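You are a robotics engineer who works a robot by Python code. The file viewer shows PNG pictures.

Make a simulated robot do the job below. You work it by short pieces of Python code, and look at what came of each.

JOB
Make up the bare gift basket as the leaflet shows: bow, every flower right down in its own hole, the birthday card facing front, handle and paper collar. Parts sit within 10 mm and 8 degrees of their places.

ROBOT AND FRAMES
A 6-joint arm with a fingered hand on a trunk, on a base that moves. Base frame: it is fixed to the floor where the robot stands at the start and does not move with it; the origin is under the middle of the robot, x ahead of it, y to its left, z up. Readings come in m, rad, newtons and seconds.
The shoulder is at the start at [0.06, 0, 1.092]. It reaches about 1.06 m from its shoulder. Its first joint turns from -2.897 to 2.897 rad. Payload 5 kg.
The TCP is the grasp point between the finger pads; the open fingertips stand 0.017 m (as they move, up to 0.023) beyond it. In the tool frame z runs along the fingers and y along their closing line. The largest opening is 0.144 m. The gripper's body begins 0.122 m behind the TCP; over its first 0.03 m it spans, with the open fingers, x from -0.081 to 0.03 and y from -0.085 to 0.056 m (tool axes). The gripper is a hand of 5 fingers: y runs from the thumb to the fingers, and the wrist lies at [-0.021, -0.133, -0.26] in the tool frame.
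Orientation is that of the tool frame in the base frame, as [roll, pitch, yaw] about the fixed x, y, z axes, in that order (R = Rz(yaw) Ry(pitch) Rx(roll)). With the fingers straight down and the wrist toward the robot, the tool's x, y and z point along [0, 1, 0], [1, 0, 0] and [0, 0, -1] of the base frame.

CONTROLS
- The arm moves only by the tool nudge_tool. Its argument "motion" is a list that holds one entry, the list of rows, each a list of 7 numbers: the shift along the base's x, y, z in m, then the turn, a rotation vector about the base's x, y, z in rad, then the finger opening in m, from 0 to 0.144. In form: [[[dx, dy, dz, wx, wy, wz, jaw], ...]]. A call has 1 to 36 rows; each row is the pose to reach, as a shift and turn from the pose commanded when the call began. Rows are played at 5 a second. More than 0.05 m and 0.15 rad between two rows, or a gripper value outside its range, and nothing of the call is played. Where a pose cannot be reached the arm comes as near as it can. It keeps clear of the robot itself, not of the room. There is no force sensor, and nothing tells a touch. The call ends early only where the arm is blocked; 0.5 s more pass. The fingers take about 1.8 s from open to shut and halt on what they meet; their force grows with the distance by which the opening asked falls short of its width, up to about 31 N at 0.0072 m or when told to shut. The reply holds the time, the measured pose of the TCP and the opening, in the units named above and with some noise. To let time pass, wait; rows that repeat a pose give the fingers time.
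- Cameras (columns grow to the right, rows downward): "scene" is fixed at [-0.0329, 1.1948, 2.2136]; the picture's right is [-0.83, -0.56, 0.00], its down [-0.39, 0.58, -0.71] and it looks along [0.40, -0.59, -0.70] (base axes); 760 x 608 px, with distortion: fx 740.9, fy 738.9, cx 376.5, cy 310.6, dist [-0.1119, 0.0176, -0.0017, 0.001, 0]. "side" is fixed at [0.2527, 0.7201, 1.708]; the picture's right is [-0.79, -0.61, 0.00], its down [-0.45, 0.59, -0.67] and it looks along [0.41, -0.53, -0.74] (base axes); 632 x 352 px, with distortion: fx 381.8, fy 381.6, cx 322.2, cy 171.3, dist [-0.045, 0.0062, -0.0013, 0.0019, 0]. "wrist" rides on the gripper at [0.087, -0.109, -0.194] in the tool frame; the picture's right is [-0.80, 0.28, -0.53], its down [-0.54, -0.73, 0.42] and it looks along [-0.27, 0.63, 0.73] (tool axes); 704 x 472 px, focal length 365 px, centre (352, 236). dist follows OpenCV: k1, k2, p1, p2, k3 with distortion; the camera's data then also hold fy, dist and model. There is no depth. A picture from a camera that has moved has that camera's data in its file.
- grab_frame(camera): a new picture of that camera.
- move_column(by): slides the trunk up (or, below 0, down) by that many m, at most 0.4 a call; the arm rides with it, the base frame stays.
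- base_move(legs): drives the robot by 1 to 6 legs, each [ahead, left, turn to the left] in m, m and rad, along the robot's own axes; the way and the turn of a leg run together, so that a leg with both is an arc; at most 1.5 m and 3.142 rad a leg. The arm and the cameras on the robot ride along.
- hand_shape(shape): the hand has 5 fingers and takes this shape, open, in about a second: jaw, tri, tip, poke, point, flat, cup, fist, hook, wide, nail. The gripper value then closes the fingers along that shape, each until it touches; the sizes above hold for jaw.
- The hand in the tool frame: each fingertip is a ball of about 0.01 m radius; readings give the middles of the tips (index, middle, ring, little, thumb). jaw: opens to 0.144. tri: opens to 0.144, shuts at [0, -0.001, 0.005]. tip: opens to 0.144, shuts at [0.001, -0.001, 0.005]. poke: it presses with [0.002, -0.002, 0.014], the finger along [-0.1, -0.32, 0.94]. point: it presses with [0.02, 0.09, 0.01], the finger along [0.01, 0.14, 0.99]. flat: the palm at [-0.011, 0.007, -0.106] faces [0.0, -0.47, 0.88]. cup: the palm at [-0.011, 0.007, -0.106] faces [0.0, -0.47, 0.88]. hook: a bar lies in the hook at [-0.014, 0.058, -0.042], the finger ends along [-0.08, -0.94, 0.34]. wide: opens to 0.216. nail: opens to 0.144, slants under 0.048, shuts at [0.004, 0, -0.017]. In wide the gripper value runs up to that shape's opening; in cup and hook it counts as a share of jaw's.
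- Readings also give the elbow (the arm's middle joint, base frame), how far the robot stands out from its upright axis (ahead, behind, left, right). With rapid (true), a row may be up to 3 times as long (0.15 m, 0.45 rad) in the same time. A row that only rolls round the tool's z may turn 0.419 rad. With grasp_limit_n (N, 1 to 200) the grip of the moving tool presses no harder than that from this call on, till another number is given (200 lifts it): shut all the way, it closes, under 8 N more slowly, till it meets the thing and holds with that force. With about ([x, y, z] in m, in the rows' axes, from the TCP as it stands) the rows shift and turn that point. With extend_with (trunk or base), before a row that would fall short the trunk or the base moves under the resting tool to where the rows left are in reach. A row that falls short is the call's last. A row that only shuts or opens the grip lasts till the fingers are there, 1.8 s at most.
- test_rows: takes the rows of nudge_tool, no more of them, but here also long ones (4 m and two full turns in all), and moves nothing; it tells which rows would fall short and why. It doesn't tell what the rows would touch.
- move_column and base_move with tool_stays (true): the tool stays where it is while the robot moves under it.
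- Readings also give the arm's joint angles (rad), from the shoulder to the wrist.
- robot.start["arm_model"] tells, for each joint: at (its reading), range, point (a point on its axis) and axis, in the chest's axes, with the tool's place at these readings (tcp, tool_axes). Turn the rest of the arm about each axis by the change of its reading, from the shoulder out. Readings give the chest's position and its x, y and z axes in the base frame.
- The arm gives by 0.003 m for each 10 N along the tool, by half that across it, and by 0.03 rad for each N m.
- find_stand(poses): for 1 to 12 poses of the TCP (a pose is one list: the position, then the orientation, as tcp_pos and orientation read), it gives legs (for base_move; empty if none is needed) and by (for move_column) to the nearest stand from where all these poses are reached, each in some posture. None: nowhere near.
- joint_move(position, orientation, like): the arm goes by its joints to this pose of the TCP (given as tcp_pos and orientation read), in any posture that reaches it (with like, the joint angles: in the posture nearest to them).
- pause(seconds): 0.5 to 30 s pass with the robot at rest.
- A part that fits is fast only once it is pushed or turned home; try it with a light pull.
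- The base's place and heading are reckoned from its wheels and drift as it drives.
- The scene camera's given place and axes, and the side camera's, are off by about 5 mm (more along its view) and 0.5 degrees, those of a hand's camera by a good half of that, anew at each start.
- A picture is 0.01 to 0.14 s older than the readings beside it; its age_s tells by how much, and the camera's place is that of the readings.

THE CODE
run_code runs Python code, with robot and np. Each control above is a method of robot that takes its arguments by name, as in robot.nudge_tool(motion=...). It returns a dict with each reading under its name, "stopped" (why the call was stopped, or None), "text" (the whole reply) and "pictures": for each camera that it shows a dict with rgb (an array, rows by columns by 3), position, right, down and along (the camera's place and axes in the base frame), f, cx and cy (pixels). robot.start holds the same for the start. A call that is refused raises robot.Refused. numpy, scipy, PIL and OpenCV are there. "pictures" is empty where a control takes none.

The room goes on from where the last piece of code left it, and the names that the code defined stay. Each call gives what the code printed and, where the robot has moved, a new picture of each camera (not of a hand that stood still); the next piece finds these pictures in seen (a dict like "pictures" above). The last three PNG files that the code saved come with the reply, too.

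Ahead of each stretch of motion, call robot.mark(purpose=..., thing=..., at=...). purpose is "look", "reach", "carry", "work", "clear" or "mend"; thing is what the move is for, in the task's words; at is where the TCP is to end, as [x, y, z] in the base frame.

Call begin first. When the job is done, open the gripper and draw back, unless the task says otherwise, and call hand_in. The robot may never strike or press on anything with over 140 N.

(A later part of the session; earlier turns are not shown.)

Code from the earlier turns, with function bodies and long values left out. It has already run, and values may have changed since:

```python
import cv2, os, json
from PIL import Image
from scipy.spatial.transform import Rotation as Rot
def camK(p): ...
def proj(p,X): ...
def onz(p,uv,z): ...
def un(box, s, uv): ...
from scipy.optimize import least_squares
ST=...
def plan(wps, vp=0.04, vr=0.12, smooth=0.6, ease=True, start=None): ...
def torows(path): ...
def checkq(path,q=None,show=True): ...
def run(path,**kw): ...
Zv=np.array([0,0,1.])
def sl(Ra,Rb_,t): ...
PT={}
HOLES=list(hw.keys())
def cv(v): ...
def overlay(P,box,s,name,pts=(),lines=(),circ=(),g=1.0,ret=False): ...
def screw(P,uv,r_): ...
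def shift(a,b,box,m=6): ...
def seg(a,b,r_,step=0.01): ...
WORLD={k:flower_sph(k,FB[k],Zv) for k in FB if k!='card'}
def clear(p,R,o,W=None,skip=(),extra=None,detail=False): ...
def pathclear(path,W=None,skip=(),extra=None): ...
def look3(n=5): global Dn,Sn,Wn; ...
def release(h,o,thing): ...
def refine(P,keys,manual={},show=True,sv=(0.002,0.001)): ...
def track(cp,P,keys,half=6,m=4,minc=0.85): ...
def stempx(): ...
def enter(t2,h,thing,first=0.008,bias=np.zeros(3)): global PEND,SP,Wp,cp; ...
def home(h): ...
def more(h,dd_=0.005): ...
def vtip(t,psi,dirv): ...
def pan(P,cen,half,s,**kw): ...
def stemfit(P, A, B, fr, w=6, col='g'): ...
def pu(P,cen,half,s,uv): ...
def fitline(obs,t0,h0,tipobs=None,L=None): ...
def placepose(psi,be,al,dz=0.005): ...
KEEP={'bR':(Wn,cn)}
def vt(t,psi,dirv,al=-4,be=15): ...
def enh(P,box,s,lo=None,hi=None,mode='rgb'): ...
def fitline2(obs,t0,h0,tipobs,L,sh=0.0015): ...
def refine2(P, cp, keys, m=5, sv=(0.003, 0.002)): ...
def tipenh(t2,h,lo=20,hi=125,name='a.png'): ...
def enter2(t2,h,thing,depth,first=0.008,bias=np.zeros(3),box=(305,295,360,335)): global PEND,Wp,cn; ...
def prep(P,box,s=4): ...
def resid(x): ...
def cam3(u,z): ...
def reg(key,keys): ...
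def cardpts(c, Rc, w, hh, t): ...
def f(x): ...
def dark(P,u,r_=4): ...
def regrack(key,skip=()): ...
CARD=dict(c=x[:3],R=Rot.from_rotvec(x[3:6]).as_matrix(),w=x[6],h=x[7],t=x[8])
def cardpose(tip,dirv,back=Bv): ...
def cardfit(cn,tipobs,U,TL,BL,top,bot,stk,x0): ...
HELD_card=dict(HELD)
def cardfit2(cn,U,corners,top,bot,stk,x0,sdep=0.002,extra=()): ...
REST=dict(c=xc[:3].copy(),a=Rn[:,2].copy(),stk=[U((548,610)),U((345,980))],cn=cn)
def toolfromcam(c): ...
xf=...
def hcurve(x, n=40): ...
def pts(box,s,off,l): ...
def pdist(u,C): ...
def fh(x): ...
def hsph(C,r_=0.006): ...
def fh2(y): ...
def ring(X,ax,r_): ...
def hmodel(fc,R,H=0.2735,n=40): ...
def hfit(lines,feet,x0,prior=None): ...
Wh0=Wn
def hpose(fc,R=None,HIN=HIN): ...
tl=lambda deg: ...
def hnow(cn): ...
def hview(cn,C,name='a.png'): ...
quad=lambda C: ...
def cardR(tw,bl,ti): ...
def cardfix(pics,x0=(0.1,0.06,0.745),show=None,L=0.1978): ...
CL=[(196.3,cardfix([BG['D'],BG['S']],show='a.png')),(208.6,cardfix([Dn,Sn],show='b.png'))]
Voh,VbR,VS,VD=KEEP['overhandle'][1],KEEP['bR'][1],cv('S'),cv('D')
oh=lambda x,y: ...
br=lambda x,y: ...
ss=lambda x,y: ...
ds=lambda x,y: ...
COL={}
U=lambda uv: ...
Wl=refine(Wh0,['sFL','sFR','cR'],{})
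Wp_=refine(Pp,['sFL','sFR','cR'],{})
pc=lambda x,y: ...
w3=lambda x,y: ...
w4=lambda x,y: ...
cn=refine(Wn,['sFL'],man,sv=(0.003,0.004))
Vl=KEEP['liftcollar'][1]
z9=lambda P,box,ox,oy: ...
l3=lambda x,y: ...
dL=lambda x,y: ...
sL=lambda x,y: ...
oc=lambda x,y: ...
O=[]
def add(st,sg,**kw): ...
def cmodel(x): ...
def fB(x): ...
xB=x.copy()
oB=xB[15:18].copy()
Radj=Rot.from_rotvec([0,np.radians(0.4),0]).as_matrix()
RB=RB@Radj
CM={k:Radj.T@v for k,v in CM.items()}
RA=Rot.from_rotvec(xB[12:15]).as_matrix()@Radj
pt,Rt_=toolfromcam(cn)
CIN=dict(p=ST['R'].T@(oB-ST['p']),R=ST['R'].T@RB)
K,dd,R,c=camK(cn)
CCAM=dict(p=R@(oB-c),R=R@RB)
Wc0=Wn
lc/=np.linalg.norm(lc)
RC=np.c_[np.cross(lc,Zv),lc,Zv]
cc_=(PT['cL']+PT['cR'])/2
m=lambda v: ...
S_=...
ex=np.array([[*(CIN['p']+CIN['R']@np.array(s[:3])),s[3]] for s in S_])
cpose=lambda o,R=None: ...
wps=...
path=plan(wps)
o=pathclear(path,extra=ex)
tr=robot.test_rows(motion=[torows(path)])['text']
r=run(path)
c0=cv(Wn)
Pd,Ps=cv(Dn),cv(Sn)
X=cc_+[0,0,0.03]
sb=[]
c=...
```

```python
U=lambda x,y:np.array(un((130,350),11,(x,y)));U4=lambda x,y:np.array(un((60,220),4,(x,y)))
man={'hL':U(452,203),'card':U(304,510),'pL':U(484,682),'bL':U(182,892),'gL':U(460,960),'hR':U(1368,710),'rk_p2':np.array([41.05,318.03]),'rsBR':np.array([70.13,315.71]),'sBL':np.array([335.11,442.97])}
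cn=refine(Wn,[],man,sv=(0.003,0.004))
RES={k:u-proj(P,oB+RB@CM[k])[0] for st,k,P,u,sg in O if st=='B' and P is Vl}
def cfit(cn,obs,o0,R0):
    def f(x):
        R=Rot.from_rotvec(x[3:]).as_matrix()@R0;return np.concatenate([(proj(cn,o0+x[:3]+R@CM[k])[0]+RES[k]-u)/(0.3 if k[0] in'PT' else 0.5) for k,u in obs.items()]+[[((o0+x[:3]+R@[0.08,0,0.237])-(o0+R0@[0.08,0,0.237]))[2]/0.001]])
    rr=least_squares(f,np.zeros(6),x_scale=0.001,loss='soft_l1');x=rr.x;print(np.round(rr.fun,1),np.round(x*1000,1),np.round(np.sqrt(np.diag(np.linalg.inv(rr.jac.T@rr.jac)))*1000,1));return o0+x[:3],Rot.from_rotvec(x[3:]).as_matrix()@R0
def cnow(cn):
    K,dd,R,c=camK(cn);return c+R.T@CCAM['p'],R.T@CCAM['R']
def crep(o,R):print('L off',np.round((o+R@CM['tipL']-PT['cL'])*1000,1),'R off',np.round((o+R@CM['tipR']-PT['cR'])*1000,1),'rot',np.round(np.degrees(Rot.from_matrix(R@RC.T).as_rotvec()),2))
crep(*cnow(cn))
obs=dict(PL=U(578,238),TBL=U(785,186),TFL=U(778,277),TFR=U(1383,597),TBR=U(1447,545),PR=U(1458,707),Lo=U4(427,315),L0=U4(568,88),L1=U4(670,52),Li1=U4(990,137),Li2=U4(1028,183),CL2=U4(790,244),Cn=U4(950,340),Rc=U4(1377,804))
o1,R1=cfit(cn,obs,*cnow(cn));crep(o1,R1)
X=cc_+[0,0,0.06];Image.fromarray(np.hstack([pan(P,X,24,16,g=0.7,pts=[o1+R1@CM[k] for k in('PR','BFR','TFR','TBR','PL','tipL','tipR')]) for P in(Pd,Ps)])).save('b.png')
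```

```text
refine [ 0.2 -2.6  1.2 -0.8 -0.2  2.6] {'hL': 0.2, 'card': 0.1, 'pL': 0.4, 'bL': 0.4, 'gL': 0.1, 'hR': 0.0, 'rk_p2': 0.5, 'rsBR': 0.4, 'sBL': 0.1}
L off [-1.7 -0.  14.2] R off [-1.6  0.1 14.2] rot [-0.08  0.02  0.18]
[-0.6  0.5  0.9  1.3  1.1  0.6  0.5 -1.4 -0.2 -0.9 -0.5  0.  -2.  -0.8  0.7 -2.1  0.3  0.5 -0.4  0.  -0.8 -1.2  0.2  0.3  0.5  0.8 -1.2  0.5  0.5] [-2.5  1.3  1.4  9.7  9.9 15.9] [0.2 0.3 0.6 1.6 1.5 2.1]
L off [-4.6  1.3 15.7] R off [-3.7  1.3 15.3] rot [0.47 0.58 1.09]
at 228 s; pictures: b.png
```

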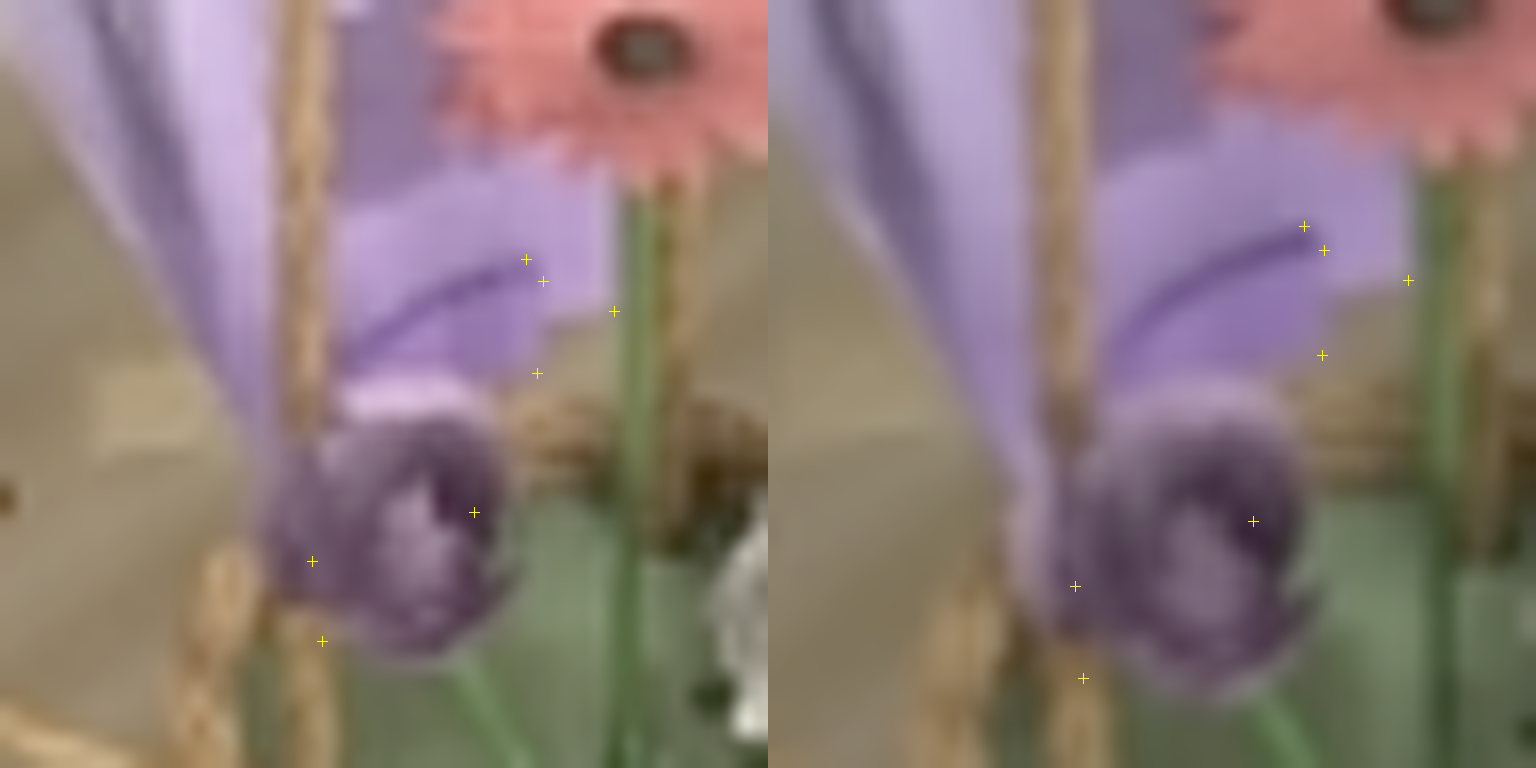

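```python
def ccorrect(o,R,target):
    dR=RC@R.T;return np.array(target)+dR@(ST['p']-o),dR@ST['R']
pa,Ra=ccorrect(o1,R1,cc_+[0.0004,0,0.004]);robot.mark(purpose='carry',thing='paper collar',at=list(map(float,pa)))
K,dd,R,c=camK(cn);CCAM=dict(p=R@(o1-c),R=R@R1);W1c=Wn;obs1=dict(obs)
r=run(plan([(pa+[0,0,0.005],Ra,None,0.005),(pa,Ra,None,0.004)],smooth=0.3));print(r['fingertips']);cp=cn;look3(10)
TRK=['hL','card','pL','bL','hR','rk_p2','rsBR','sBL'];tk=track(cp,Wn,TRK,half=5,m=5,minc=0.75);cn=refine(Wn,[],tk,sv=(0.003,0.004))
def cornertrack(Wa,Wb,obs,half=5,m=3):
    out={}
    for k,u in obs.items():
        def patch(im,u,hh):
            g=np.arange(-hh,hh+1e-6,0.125,dtype=np.float32);mx,my=np.meshgrid(g+np.float32(u[0]),g+np.float32(u[1]));p=cv2.remap(im,mx,my,cv2.INTER_CUBIC).astype(np.float32)
            return (p[...,2]-p[...,1])/(p.sum(2)/3+10) if k not in('TBL','TBR','CL2','Cn','Li2') else p[...,1]
        r_=cv2.matchTemplate(patch(Wb['rgb'],u,half+m),patch(Wa['rgb'],u,half),cv2.TM_CCOEFF_NORMED);_,mx,_,loc=cv2.minMaxLoc(r_)
        if mx>0.85:out[k]=u+np.array(loc)/8-m
    return out
obs=cornertrack(W1c,Wn,obs1);print({k:np.round(obs[k]-obs1[k],1).tolist() for k in obs});o2,R2=cfit(cn,obs,*cnow(cn));crep(o2,R2)
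overlay(cn,(130,350,290,450),11,'a.png',g=0.55,lines=[ring(PT[k],Zv,0.0055 if k[0]=='h' else 0.0043) for k in('hL','hR','card','pL','bL','gL')],pts=[o2+R2@CM[k] for k in('PL','PR','TFL','TFR','TBL','TBR')])
```

```text
t 229.1 stop None tcp [ 0.8323 -0.0089  1.1252] err mm [ 1.2 -1.3 -0.1] rot deg [ 0.1  -0.2  -0.22] open 0.0033 q [ 0.06  0.51  0.    1.25 -0.29  1.2  -0.38]
[[0.0136, 0.009, 0.0061], [-0.0122, 0.0069, 0.0056], [-0.0362, -0.0059, -0.0929], [-0.053, -0.0078, -0.0999], [0.0006, -0.0195, 0.0041]]
refine [ 0.9 -1.9  1.1 -0.4  0.7  1.7] {'hL': 0.3, 'card': 0.1, 'pL': 2.3, 'bL': 0.4, 'rk_p2': 0.1, 'rsBR': 0.2, 'sBL': 0.1}
{'PL': [0.0, -0.4], 'TBL': [0.0, 0.0], 'TFL': [-0.2, 0.0], 'TFR': [0.1, -0.1], 'TBR': [0.0, 0.1], 'PR': [0.4, 0.0], 'Lo': [0.0, 0.0], 'L0': [0.0, 0.0], 'L1': [0.1, -0.1], 'Li1': [0.0, -0.1], 'Li2': [0.0, 0.0], 'CL2': [0.0, 0.0], 'Cn': [0.0, 0.0], 'Rc': [0.0, 0.0]}
[-0.5  1.6  1.   1.1  2.1  0.4  0.2 -1.1  0.  -1.4 -1.5 -0.1 -2.2 -1.   0.7 -2.3  0.   0.5 -0.2  0.1 -0.6 -1.4  0.2  0.2  0.5  0.8 -0.9  0.7  0.3] [ 0.1  0.   0.2 -0.2 -0.6 -0.1] [0.2 0.3 0.6 1.7 1.6 2.3]
L off [1.3 0.5 4.2] R off [1.1 0.6 4. ] rot [ 0.15 -0.19 -0.26]
at 229 s; pictures: scene, wrist, side, a.png
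```

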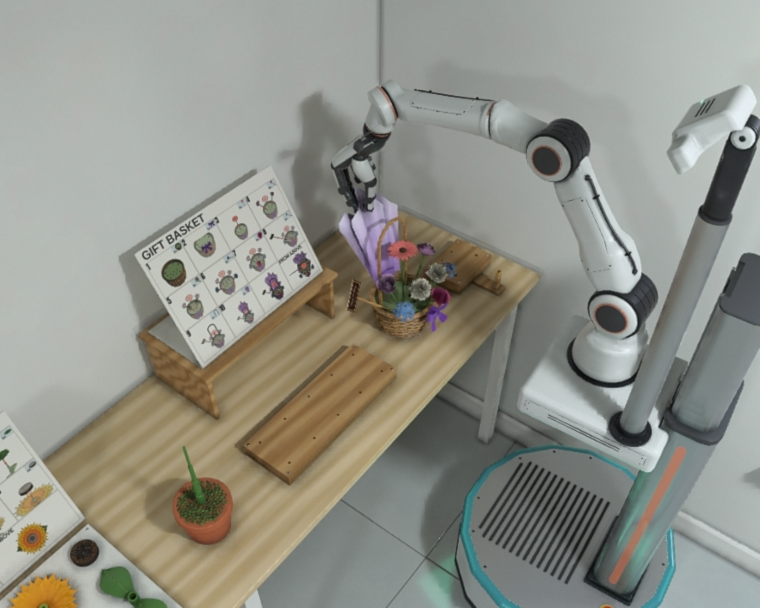

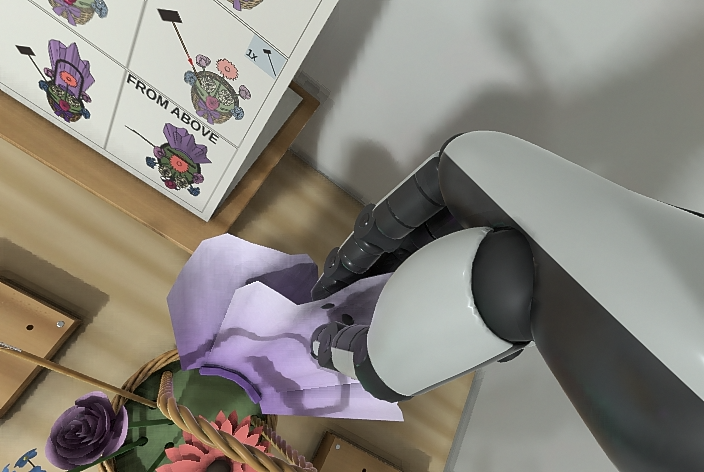

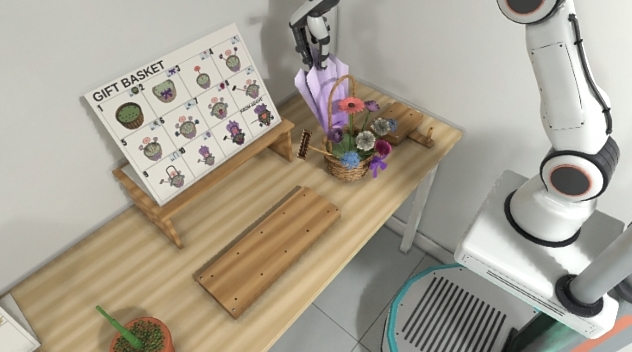

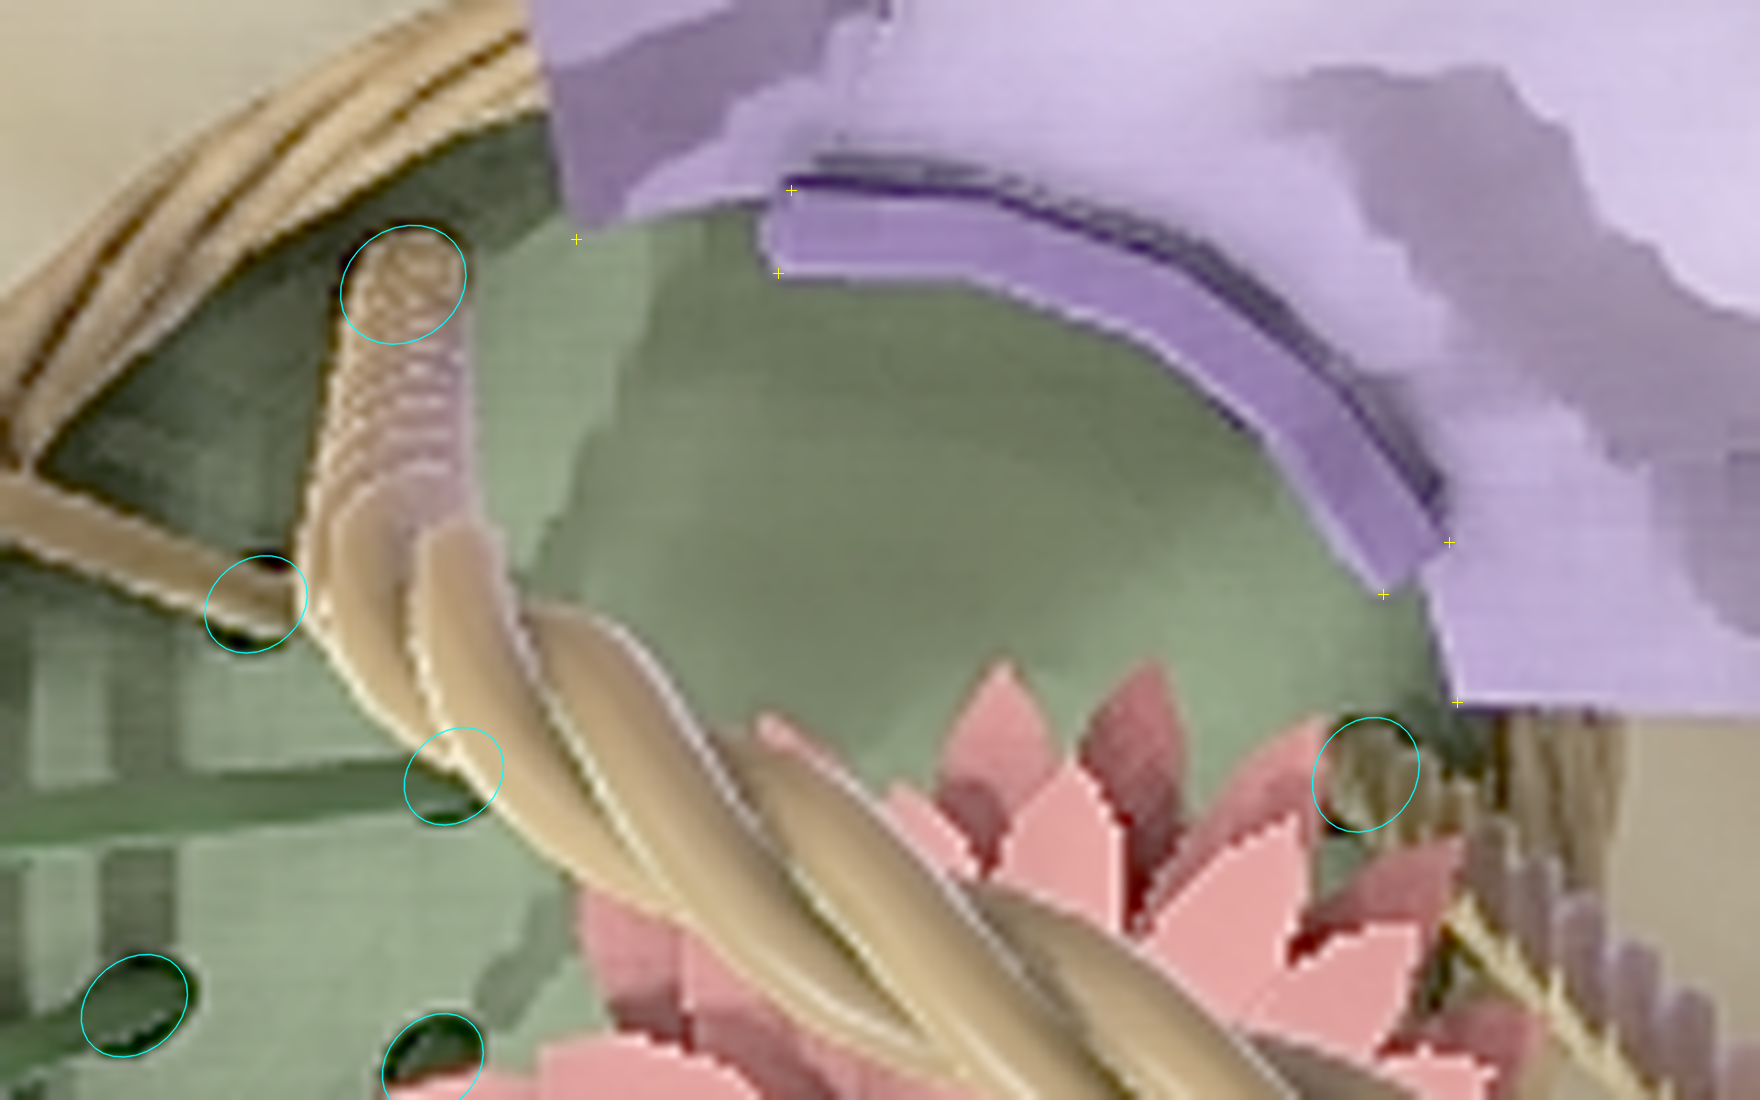

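```python
p1=ST['p']+np.array([-0.0011,-0.0005,0]);h0=0.004;PEND=p1-[0,0,h0+0.037]
robot.mark(purpose='work',thing='paper collar',at=list(map(float,PEND)))
K,dd,R,c=camK(cn);CCAM=dict(p=R@(o2-c),R=R@R2);W2c=Wn;obs2=dict(obs)
r=run([(p1-[0,0,0.0005],ST['R'],ST['o'])]+plan([(p1-[0,0,h0+0.006],ST['R'],None,0.003)],start=(p1-[0,0,0.0005],ST['R'],ST['o']),smooth=0.3));print(r['fingertips']);cp=cn;look3(10)
TRK=['hL','card','bL','gL','hR','rk_p2','rsBR','sBL'];tk=track(cp,Wn,TRK,half=5,m=5,minc=0.75);cn=refine(Wn,[],tk,sv=(0.003,0.004))
obs=cornertrack(W2c,Wn,obs2,m=5);print({k:np.round(obs[k]-obs2[k],1).tolist() for k in obs});o3,R3=cfit(cn,obs,*cnow(cn));crep(o3,R3)
overlay(cn,(130,350,290,450),11,'a.png',g=0.55,lines=[ring(PT[k],Zv,0.0055 if k[0]=='h' else 0.0043) for k in('hL','hR','card','pL','bL','gL')],pts=[o3+R3@CM[k] for k in('PL','PR','TFL','TFR','TBL','TBR')])
```

```text
t 230.4 stop None tcp [ 0.8314 -0.0089  1.1139] err mm [ 1.4 -0.8 -1.4] rot deg [ 0.1  -0.2  -0.22] open 0.0033 q [ 0.06  0.51  0.    1.27 -0.28  1.17 -0.37]
[[0.0136, 0.009, 0.0061], [-0.0122, 0.0069, 0.0056], [-0.0362, -0.0059, -0.0929], [-0.053, -0.0078, -0.0999], [0.0006, -0.0195, 0.0041]]
refine [ 1.4 -3.   0.3 -2.2 -1.4  2.8] {'hL': 0.4, 'card': 0.2, 'bL': 0.3, 'gL': 0.2, 'hR': 0.4, 'rk_p2': 0.1, 'rsBR': 0.0, 'sBL': 0.2}
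{'PL': [0.6, -0.1], 'TBL': [0.8, -0.1], 'TFL': [1.0, 0.0], 'TFR': [0.8, -0.2], 'TBR': [0.8, -0.4], 'PR': [1.2, 0.0], 'Lo': [0.1, -0.2], 'L0': [0.1, 0.1], 'L1': [-0.2, 0.1], 'Li1': [0.0, 0.1], 'Li2': [0.1, 0.0], 'CL2': [0.2, 0.1], 'Cn': [-0.1, 0.0], 'Rc': [0.2, -0.1]}
[ 0.   1.8  0.9  1.3  1.2  0.2  0.1 -0.6 -0.1 -0.6 -3.3 -0.5 -1.9 -0.2  0.5 -2.3  0.5  0.4 -0.1 -0.2 -0.7 -1.4 -0.2  0.   0.6  0.8 -0.5  0.8  0.1] [ 0.4 -0.7 -0.  -2.9 -1.7  0.9] [0.2 0.2 0.5 1.6 1.6 2.2]
L off [ 0.3 -0.2 -6. ] R off [ 0.2 -0.1 -6. ] rot [-0.08 -0.3  -0.15]
at 231 s; pictures: scene, wrist, side, a.png
```

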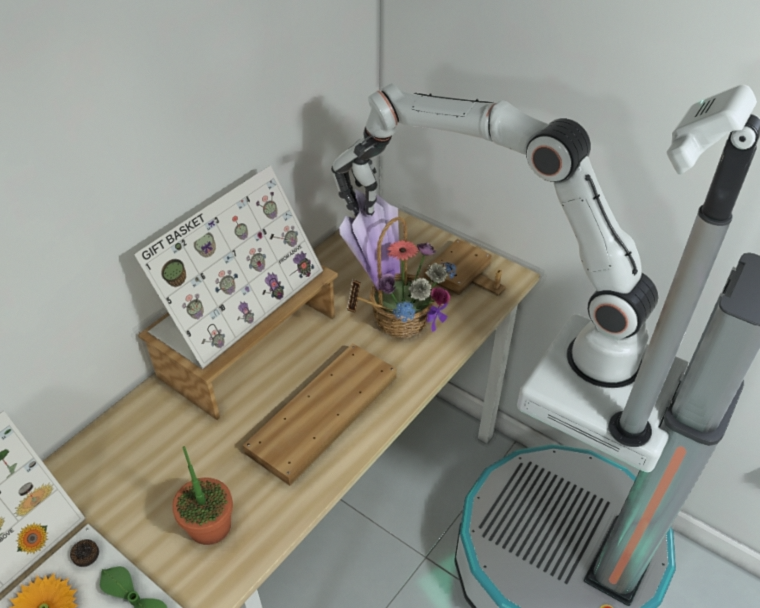

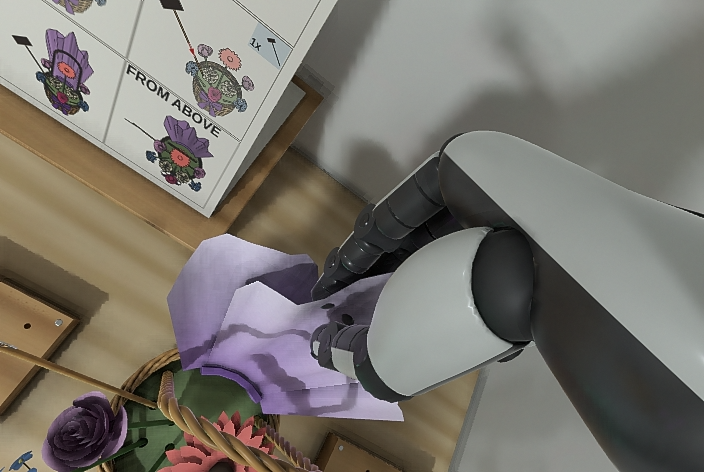

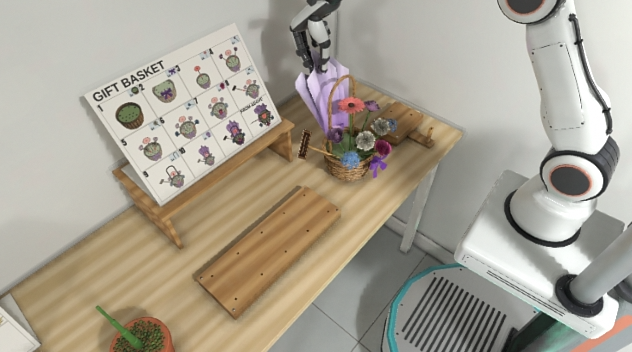

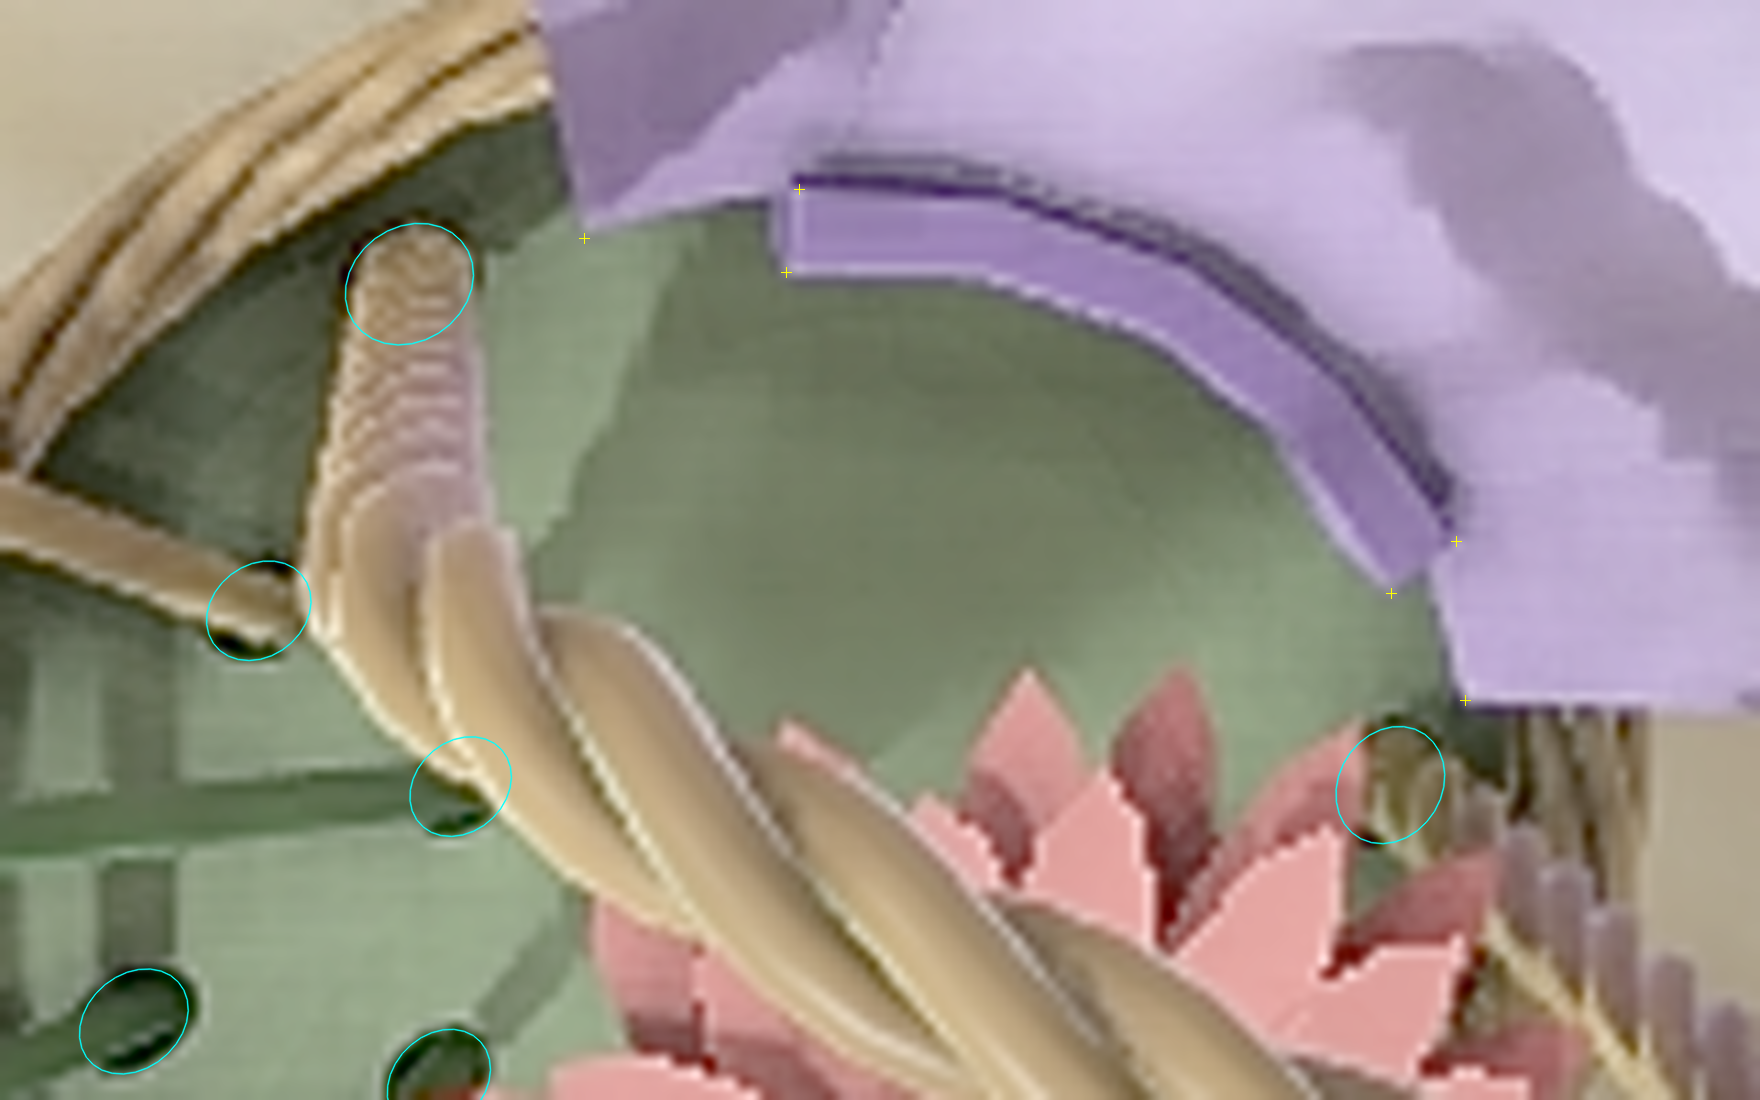

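```python
print(ST['p'],PEND)
robot.mark(purpose='work',thing='paper collar',at=[float(x) for x in PEND])
r=run(plan([(PEND,ST['R'],None,0.007)],smooth=0.4))
print(ST['p'],ST['pm'],ST['pm']-ST['p'])
cp=cn;look3()
tk=track(cp,Wn,TRK,half=5,m=5,minc=0.75);print(tk)
cn=refine(Wn,[],tk,sv=(0.003,0.004))
obs=cornertrack(W2c,Wn,obs2,m=5)
crep(*cfit(cn,obs,*cnow(cn)))
```

```text
[ 0.83   -0.0081  1.1153] [ 0.83   -0.0081  1.0843]
t 232.2 stop None tcp [ 0.8331 -0.0094  1.0863] err mm [ 3.1 -1.3  2. ] rot deg [ 0.15 -0.43 -0.23] open 0.0039 q [ 0.06  0.52  0.    1.32 -0.25  1.09 -0.35]
[ 0.83   -0.0081  1.0843] [ 0.8331 -0.0094  1.0863] [ 0.0031 -0.0013  0.002 ]
{'hL': array([164.5904, 380.4517]), 'card': array([149.7655, 413.3439]), 'bL': array([137.643 , 454.0618]), 'hR': array([263.2303, 432.9009]), 'rk_p2': array([ 13.9401, 328.5014]), 'rsBR': array([ 48.159, 324.201]), 'sBL': array([349.3157, 456.0215])}
refine [ 1.8 -2.   0.6  0.5  0.7  3.3] {'hL': 0.6, 'card': 0.2, 'bL': 0.2, 'hR': 3.6, 'rk_p2': 0.2, 'rsBR': 0.2, 'sBL': 0.4}
[ 1.1  0.6 -0.1  1.6  0.9  0.2 -0.1 -0.8  0.2 -1.2 -4.3  0.2 -2.1 -0.2  0.5 -2.3  0.6  0.7  0.1 -0.2 -0.6 -1.4 -0.5  0.2  0.7  0.7 -0.7  0.3  0.5] [-1.3 -0.9  0.9 -3.8  5.9 -1.6] [0.2 0.3 0.5 1.6 1.5 2. ]
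L off [  0.7  -0.3 -34.9] R off [  0.3  -0.2 -34.9] rot [-0.03  0.04 -0.37]
at 232 s; pictures: scene, wrist, side
```

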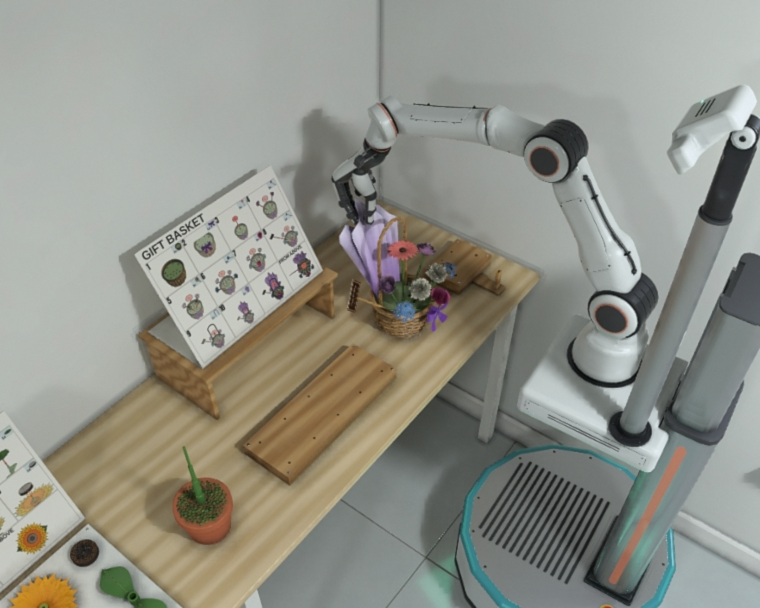

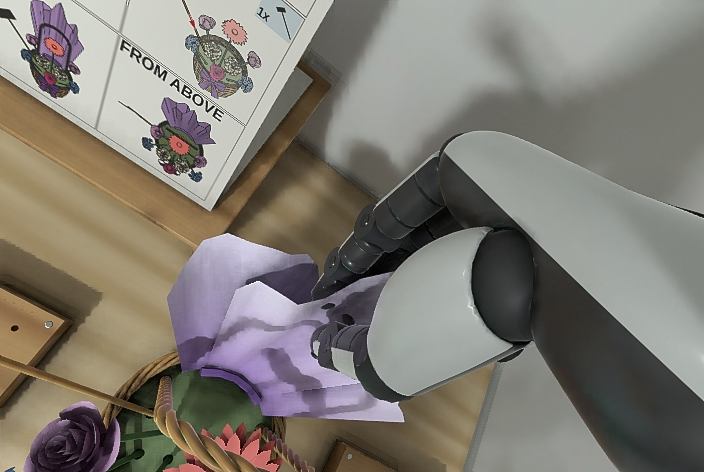

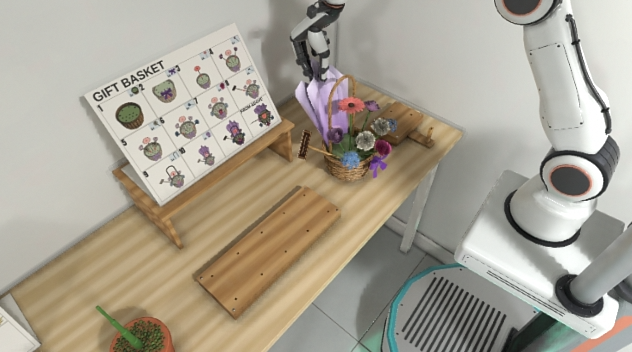

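```python
from PIL import Image
im=Image.fromarray(Wn['rgb']).crop((130,320,330,472)).resize((1000,760),Image.BICUBIC);im.save('/tmp/a.png')
import inspect
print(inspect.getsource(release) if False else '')
print(ST['R'],ST['Rm'])
print(RC,cc_)
print(len(S_),type(S_),np.array(S_).shape)
print({k:(np.array(v).shape if not isinstance(v,dict) else v.keys()) for k,v in WORLD.items()})
```

```text
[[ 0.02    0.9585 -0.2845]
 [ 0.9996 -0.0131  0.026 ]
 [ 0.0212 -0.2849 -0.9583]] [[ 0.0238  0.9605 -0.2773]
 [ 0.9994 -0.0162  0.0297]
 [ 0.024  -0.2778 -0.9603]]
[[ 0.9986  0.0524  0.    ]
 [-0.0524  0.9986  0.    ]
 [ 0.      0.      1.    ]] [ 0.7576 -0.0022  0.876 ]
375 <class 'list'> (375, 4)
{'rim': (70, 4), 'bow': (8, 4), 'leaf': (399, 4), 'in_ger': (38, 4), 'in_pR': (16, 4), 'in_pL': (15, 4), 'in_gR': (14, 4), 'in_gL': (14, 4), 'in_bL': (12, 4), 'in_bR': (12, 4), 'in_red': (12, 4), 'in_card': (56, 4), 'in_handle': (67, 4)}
at 232 s; pictures: a.png
```

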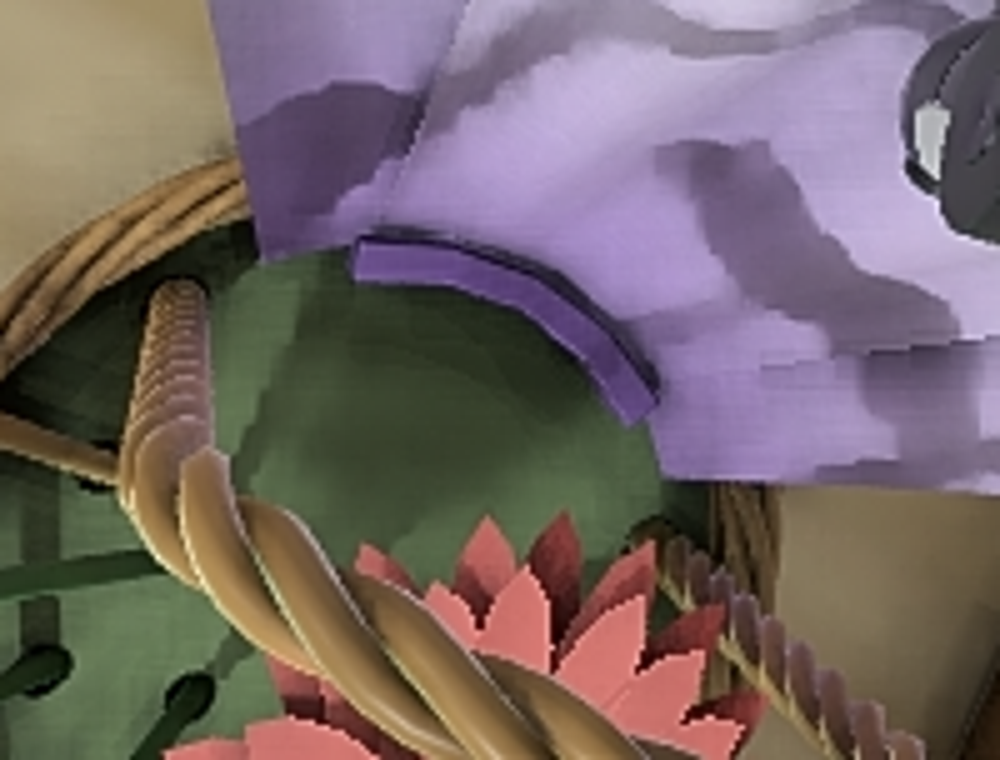

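```python
p0=ST['p'].copy();R0=ST['R'].copy()
pe=p0-0.095*R0[:,2]
print(pe)
robot.mark(purpose='clear',thing='paper collar',at=[float(x) for x in pe])
r=run([(p0,R0,0.048)])
look3();Wrel=Wn
Image.fromarray(Wn['rgb']).save('/tmp/a.png')
```

```text
[ 0.857  -0.0106  1.1754]
t 234.0 stop None tcp [ 0.8318 -0.0077  1.0831] err mm [ 1.8  0.4 -1.2] rot deg [ 0.16 -0.14 -0.28] open 0.0486 q [ 0.06  0.52  0.    1.33 -0.25  1.09 -0.34]
at 234 s; pictures: scene, wrist, side, a.png
```

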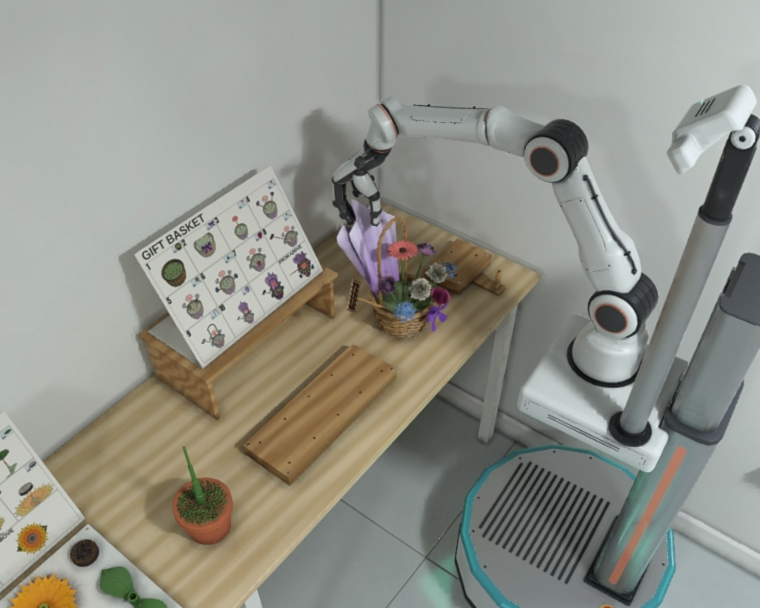

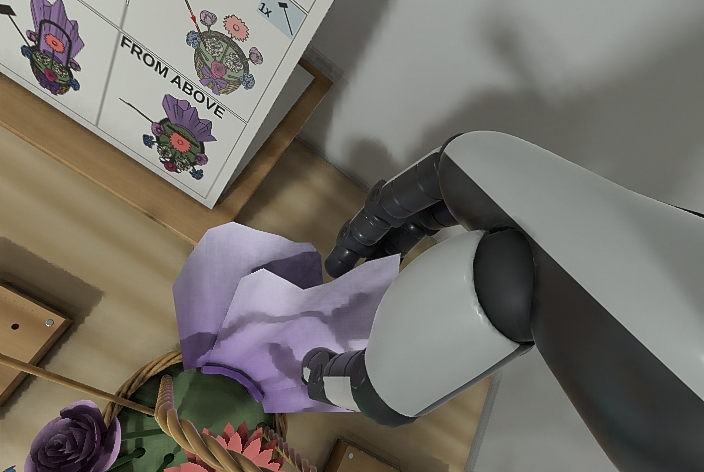

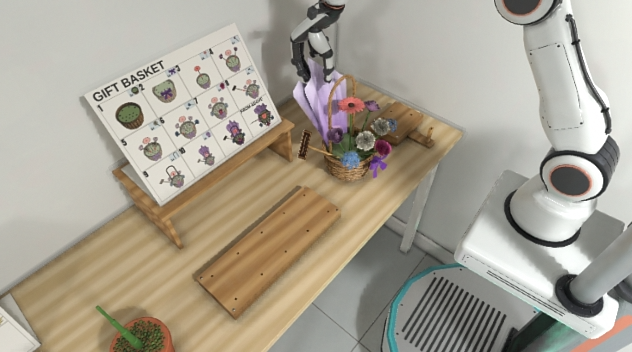

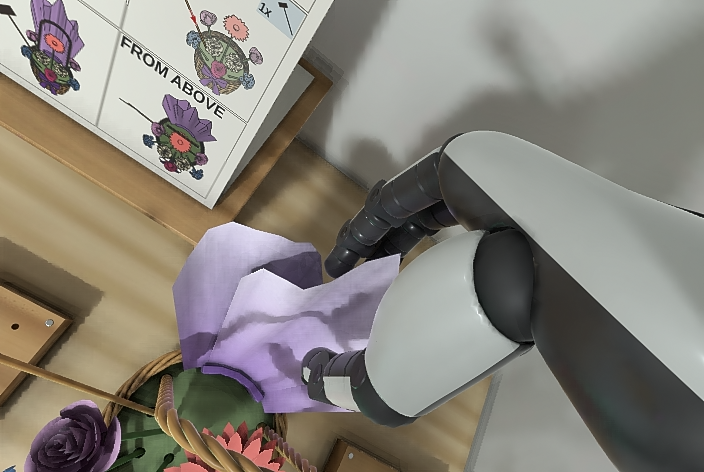

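```python
cp=cn
tk=track(cp,Wn,TRK,half=5,m=5,minc=0.75);print(tk)
cn=refine(Wn,[],tk,sv=(0.003,0.004))
print(obs2); print(CM.keys() if isinstance(CM,dict) else CM)
import inspect
im=Image.fromarray(Wn['rgb']).crop((150,200,430,440)).resize((1120,960),Image.BICUBIC);im.save('/tmp/a.png')
```

```text
{'hL': array([165.6897, 379.7773]), 'card': array([150.9705, 412.0877]), 'bL': array([138.4628, 452.7787]), 'gL': array([168.5628, 458.3471]), 'hR': array([261.687 , 428.3625]), 'rk_p2': array([ 14.5938, 327.0511]), 'rsBR': array([ 48.8345, 322.2793]), 'sBL': array([350.7599, 455.6619])}
refine [ 0.9 -1.2  0.3 -0.7  1.   2.3] {'hL': 0.0, 'card': 0.1, 'bL': 0.1, 'gL': 0.0, 'hR': 0.1, 'rk_p2': 0.1, 'rsBR': 0.1, 'sBL': 0.1}
{'PL': array([182.0909, 370.8068]), 'TBL': array([200.9091, 366.4545]), 'TFL': array([200.0227, 374.7273]), 'TFR': array([255.3977, 403.6932]), 'TBR': array([261.0909, 399.2159]), 'PR': array([262.4659, 413.8182]), 'Lo': array([166.375, 298.375]), 'L0': array([201.625, 241.625]), 'L1': array([227.25, 232.5 ]), 'Li1': array([307.125, 253.75 ]), 'Li2': array([316.625, 265.375]), 'CL2': array([257.125, 280.625]), 'Cn': array([297.125, 304.625]), 'Rc': array([403.875, 420.625])}
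dict_keys(['tipL', 'tipR', 'TFL', 'TBL', 'BFL', 'PL', 'TFR', 'TBR', 'BFR', 'PR', 'Lo', 'L0', 'L1', 'Li1', 'Li2', 'CL2', 'Cn', 'Rc', 'Cp', 'Lp', 'CR2', 'CL1'])
at 234 s; pictures: a.png
```

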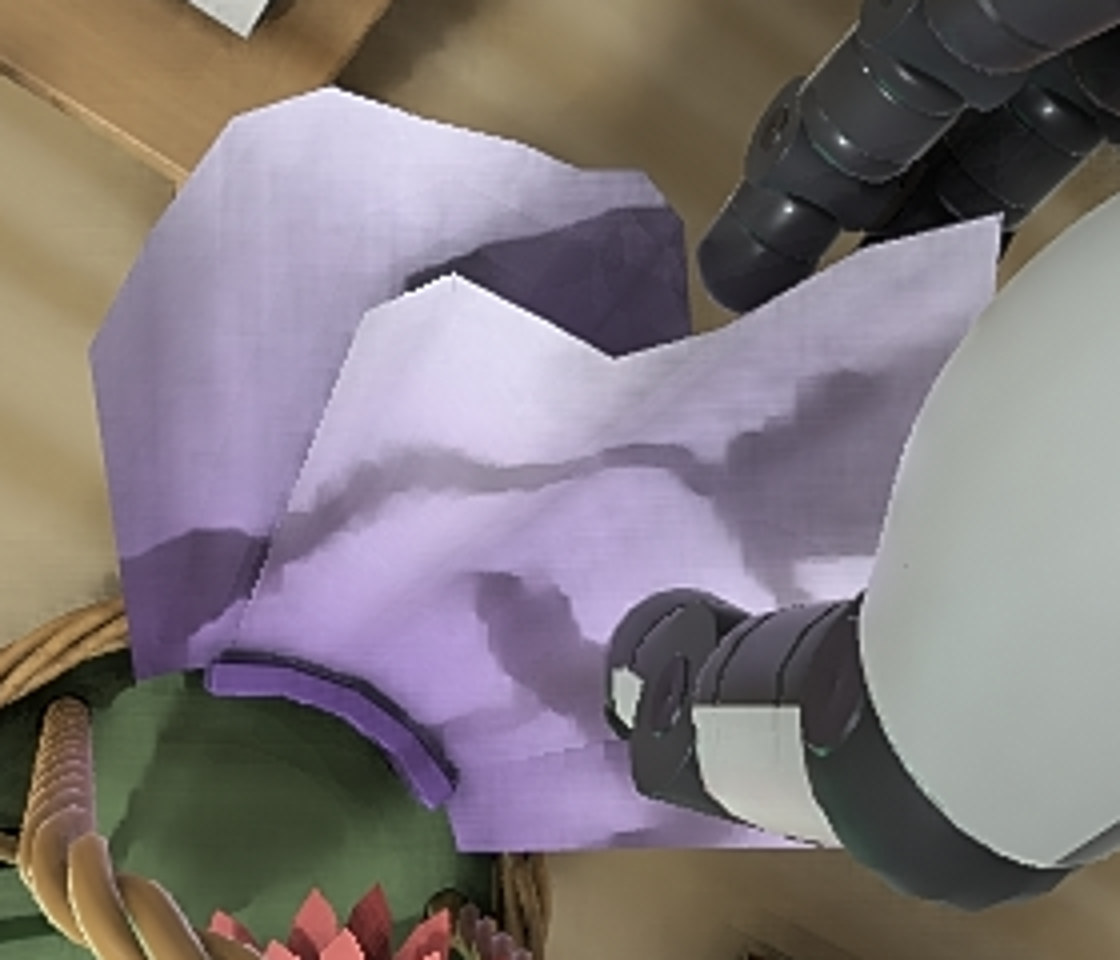

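```python
def c4(x,y):return np.array([150+(x+0.5)/4-0.5,200+(y+0.5)/4-0.5])
ob={'PL':c4(135,680),'TBL':c4(212,660),'TFL':c4(207,694),'TFR':c4(433,808),'TBR':c4(456,789),'PR':c4(460,851),'Lo':c4(90,352),'L0':c4(234,119),'L1':c4(333,87),'Li1':c4(643,172),'Li2':c4(682,218),'CL2':c4(454,272),'Cn':c4(615,357)}
def cfit2(cn,obs,o0,R0):
    def f(x):
        R=Rot.from_rotvec(x[3:]).as_matrix()@R0;return np.concatenate([(proj(cn,o0+x[:3]+R@CM[k])[0]+RES[k]-u)/0.5 for k,u in obs.items()]+[x[:3]/0.002])
    rr=least_squares(f,np.zeros(6),x_scale=0.001,loss='soft_l1');x=rr.x;print(np.round(rr.fun,1),np.round(x*1000,1));return o0+x[:3],Rot.from_rotvec(x[3:]).as_matrix()@R0
oC,RCn=cfit2(cn,ob,cc_-np.array([0,0,0.035]),RC);crep(oC,RCn)
S4=np.array(S_);Sw=np.c_[S4[:,:3]@RCn.T+oC,S4[:,3]]
WORLD['in_collar']=Sw
print(np.round(oC+RCn@CM['Cp'],3), np.round(ST['R'].T@(oC+RCn@CM['Cp']-ST['p']),3))
print(HELD_card)
```

```text
[ 0.3  1.2  0.9  0.6  2.4 -0.2 -0.2 -0.6 -0.6 -0.4 -0.9  0.1 -1.3 -0.3 -0.  -0.2  0.4 -0.4  0.7 -0.3 -1.4  0.3 -0.4  0.8  0.7  0.1  0.2  0.  -0.5] [ 0.3  0.1 -1.  -0.6 36.3  3. ]
L off [  0.2   0.  -36.1] R off [  0.4   0.1 -36. ] rot [-0.04  2.08  0.17]
[ 0.866 -0.009  1.125] [ 0.001  0.023 -0.049]
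{'tip': array([-0.0509, -0.0173,  0.2449]), 'head': array([0.    , 0.0019, 0.0068]), 'ax': array([ 0.2085,  0.0786, -0.9749]), 'back': array([0.0601, 0.9939, 0.093 ])}
at 234 s; pictures: none, as the robot has not moved
```

```python
print(CL)
for i in range(3):
    look3();print(cardfix([Dn,Sn],show='/tmp/a.png'))
print(REST, CARD, xf)
print(ST['chest'])
```

```text
[(196.3, array([ 3.7023,  3.5101, 42.7448])), (208.6, array([14.7387,  4.3467, 42.9221])), (210.1, array([17.2423,  4.1181, 42.9944])), (211.9, array([17.3728,  4.0409, 43.1637])), (215.4, array([17.3572,  4.054 , 43.1433])), (217.1, array([17.3172,  4.0399, 43.1666])), (224.1, array([17.5572,  4.0239, 43.181 ]))]
card twist 18.9 back lean 3.80 tilt 43.46
[18.8907  3.7996 43.4582]
card twist 18.9 back lean 3.80 tilt 43.45
[18.8977  3.7969 43.4501]
card twist 18.9 back lean 3.80 tilt 43.46
[18.9165  3.7973 43.4571]
{'c': array([0.7223, 0.1846, 1.0212]), 'a': array([0.0964, 0.6815, 0.7254]), 'stk': [array([319.35, 318.55]), array([299.05, 355.55])], 'cn': {'position': array([0.6126, 0.3536, 1.1496]), 'right': array([ 0.1698, -0.4664,  0.8681]), 'down': array([-0.7705, -0.6121, -0.1781]), 'along': array([ 0.6145, -0.6386, -0.4633]), 'f': 364.9, 'cx': 352.0, 'cy': 236.0, 'age_s': 0.043, 'rgb': array([[[175, 159, 124],
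        [174, 158, 124],
        [173, 157, 122],
        ...,
        [189, 192, 187],
        [189, 192, 187],
        [189, 192, 187]],

       [[176, 160, 125],
        [176, 160, 125],
        [175, 159, 124],
        ...,
        [188, 192, 187],
        [188, 192, 187],
        [189, 192, 187]],

       [[177, 161, 126],
        [177, 161, 125],
        [176, 160, 124],
        ...,
        [188, 192, 187],
        [189, 193, 188],
        [189, 192, 188]],

       ...,

       [[146, 124,  88],
        [146, 124,  87],
        [153, 129,  90],
        ...,
        [ 43,  45,  45],
        [ 44,  46,  46],
        [ 44,  46,  45]],

       [[148, 130,  98],
        [144, 126,  94],
        [142, 123,  90],
        ...,
        [ 44,  46,  46],
        [ 44,  46,  45],
        [ 44,  46,  45]],

       [[147, 129,  98],
        [146, 129,  97],
        [141, 124,  93],
        ...,
        [ 44,  46,  45],
        [ 44,  46,  45],
        [ 44,  46,  45]]], shape=(472, 704, 3), dtype=uint8), 'reading': {'stopped': None, 'text': 'taken', 'taken': ''}, 'tcp': (array([0.7183, 0.1775, 1.0293]), array([[ 0.1151,  0.9927,  0.0346],
       [ 0.8753, -0.0849, -0.4761],
       [-0.4697,  0.0851, -0.8787]])), 'cmd': (array([0.7179, 0.1789, 1.0288]), array([[ 0.117 ,  0.9926,  0.0327],
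       [ 0.8747, -0.0874, -0.4767],
       [-0.4703,  0.0844, -0.8785]]))}} {'c': array([0.713 , 0.2852, 1.049 ]), 'R': array([[ 0.9977,  0.0516, -0.0429],
       [-0.0517,  0.9987,  0.0008],
       [ 0.0429,  0.0014,  0.9991]]), 'w': np.float64(0.0730812596913307), 'h': np.float64(0.036430099755798015), 't': np.float64(0.0026464336856063353)} [ 0.7228  0.183   1.0208 -0.738   0.0925 -0.0398  0.0024]
[0.1005 0.0018 1.1598]
at 234 s; pictures: a.png
```

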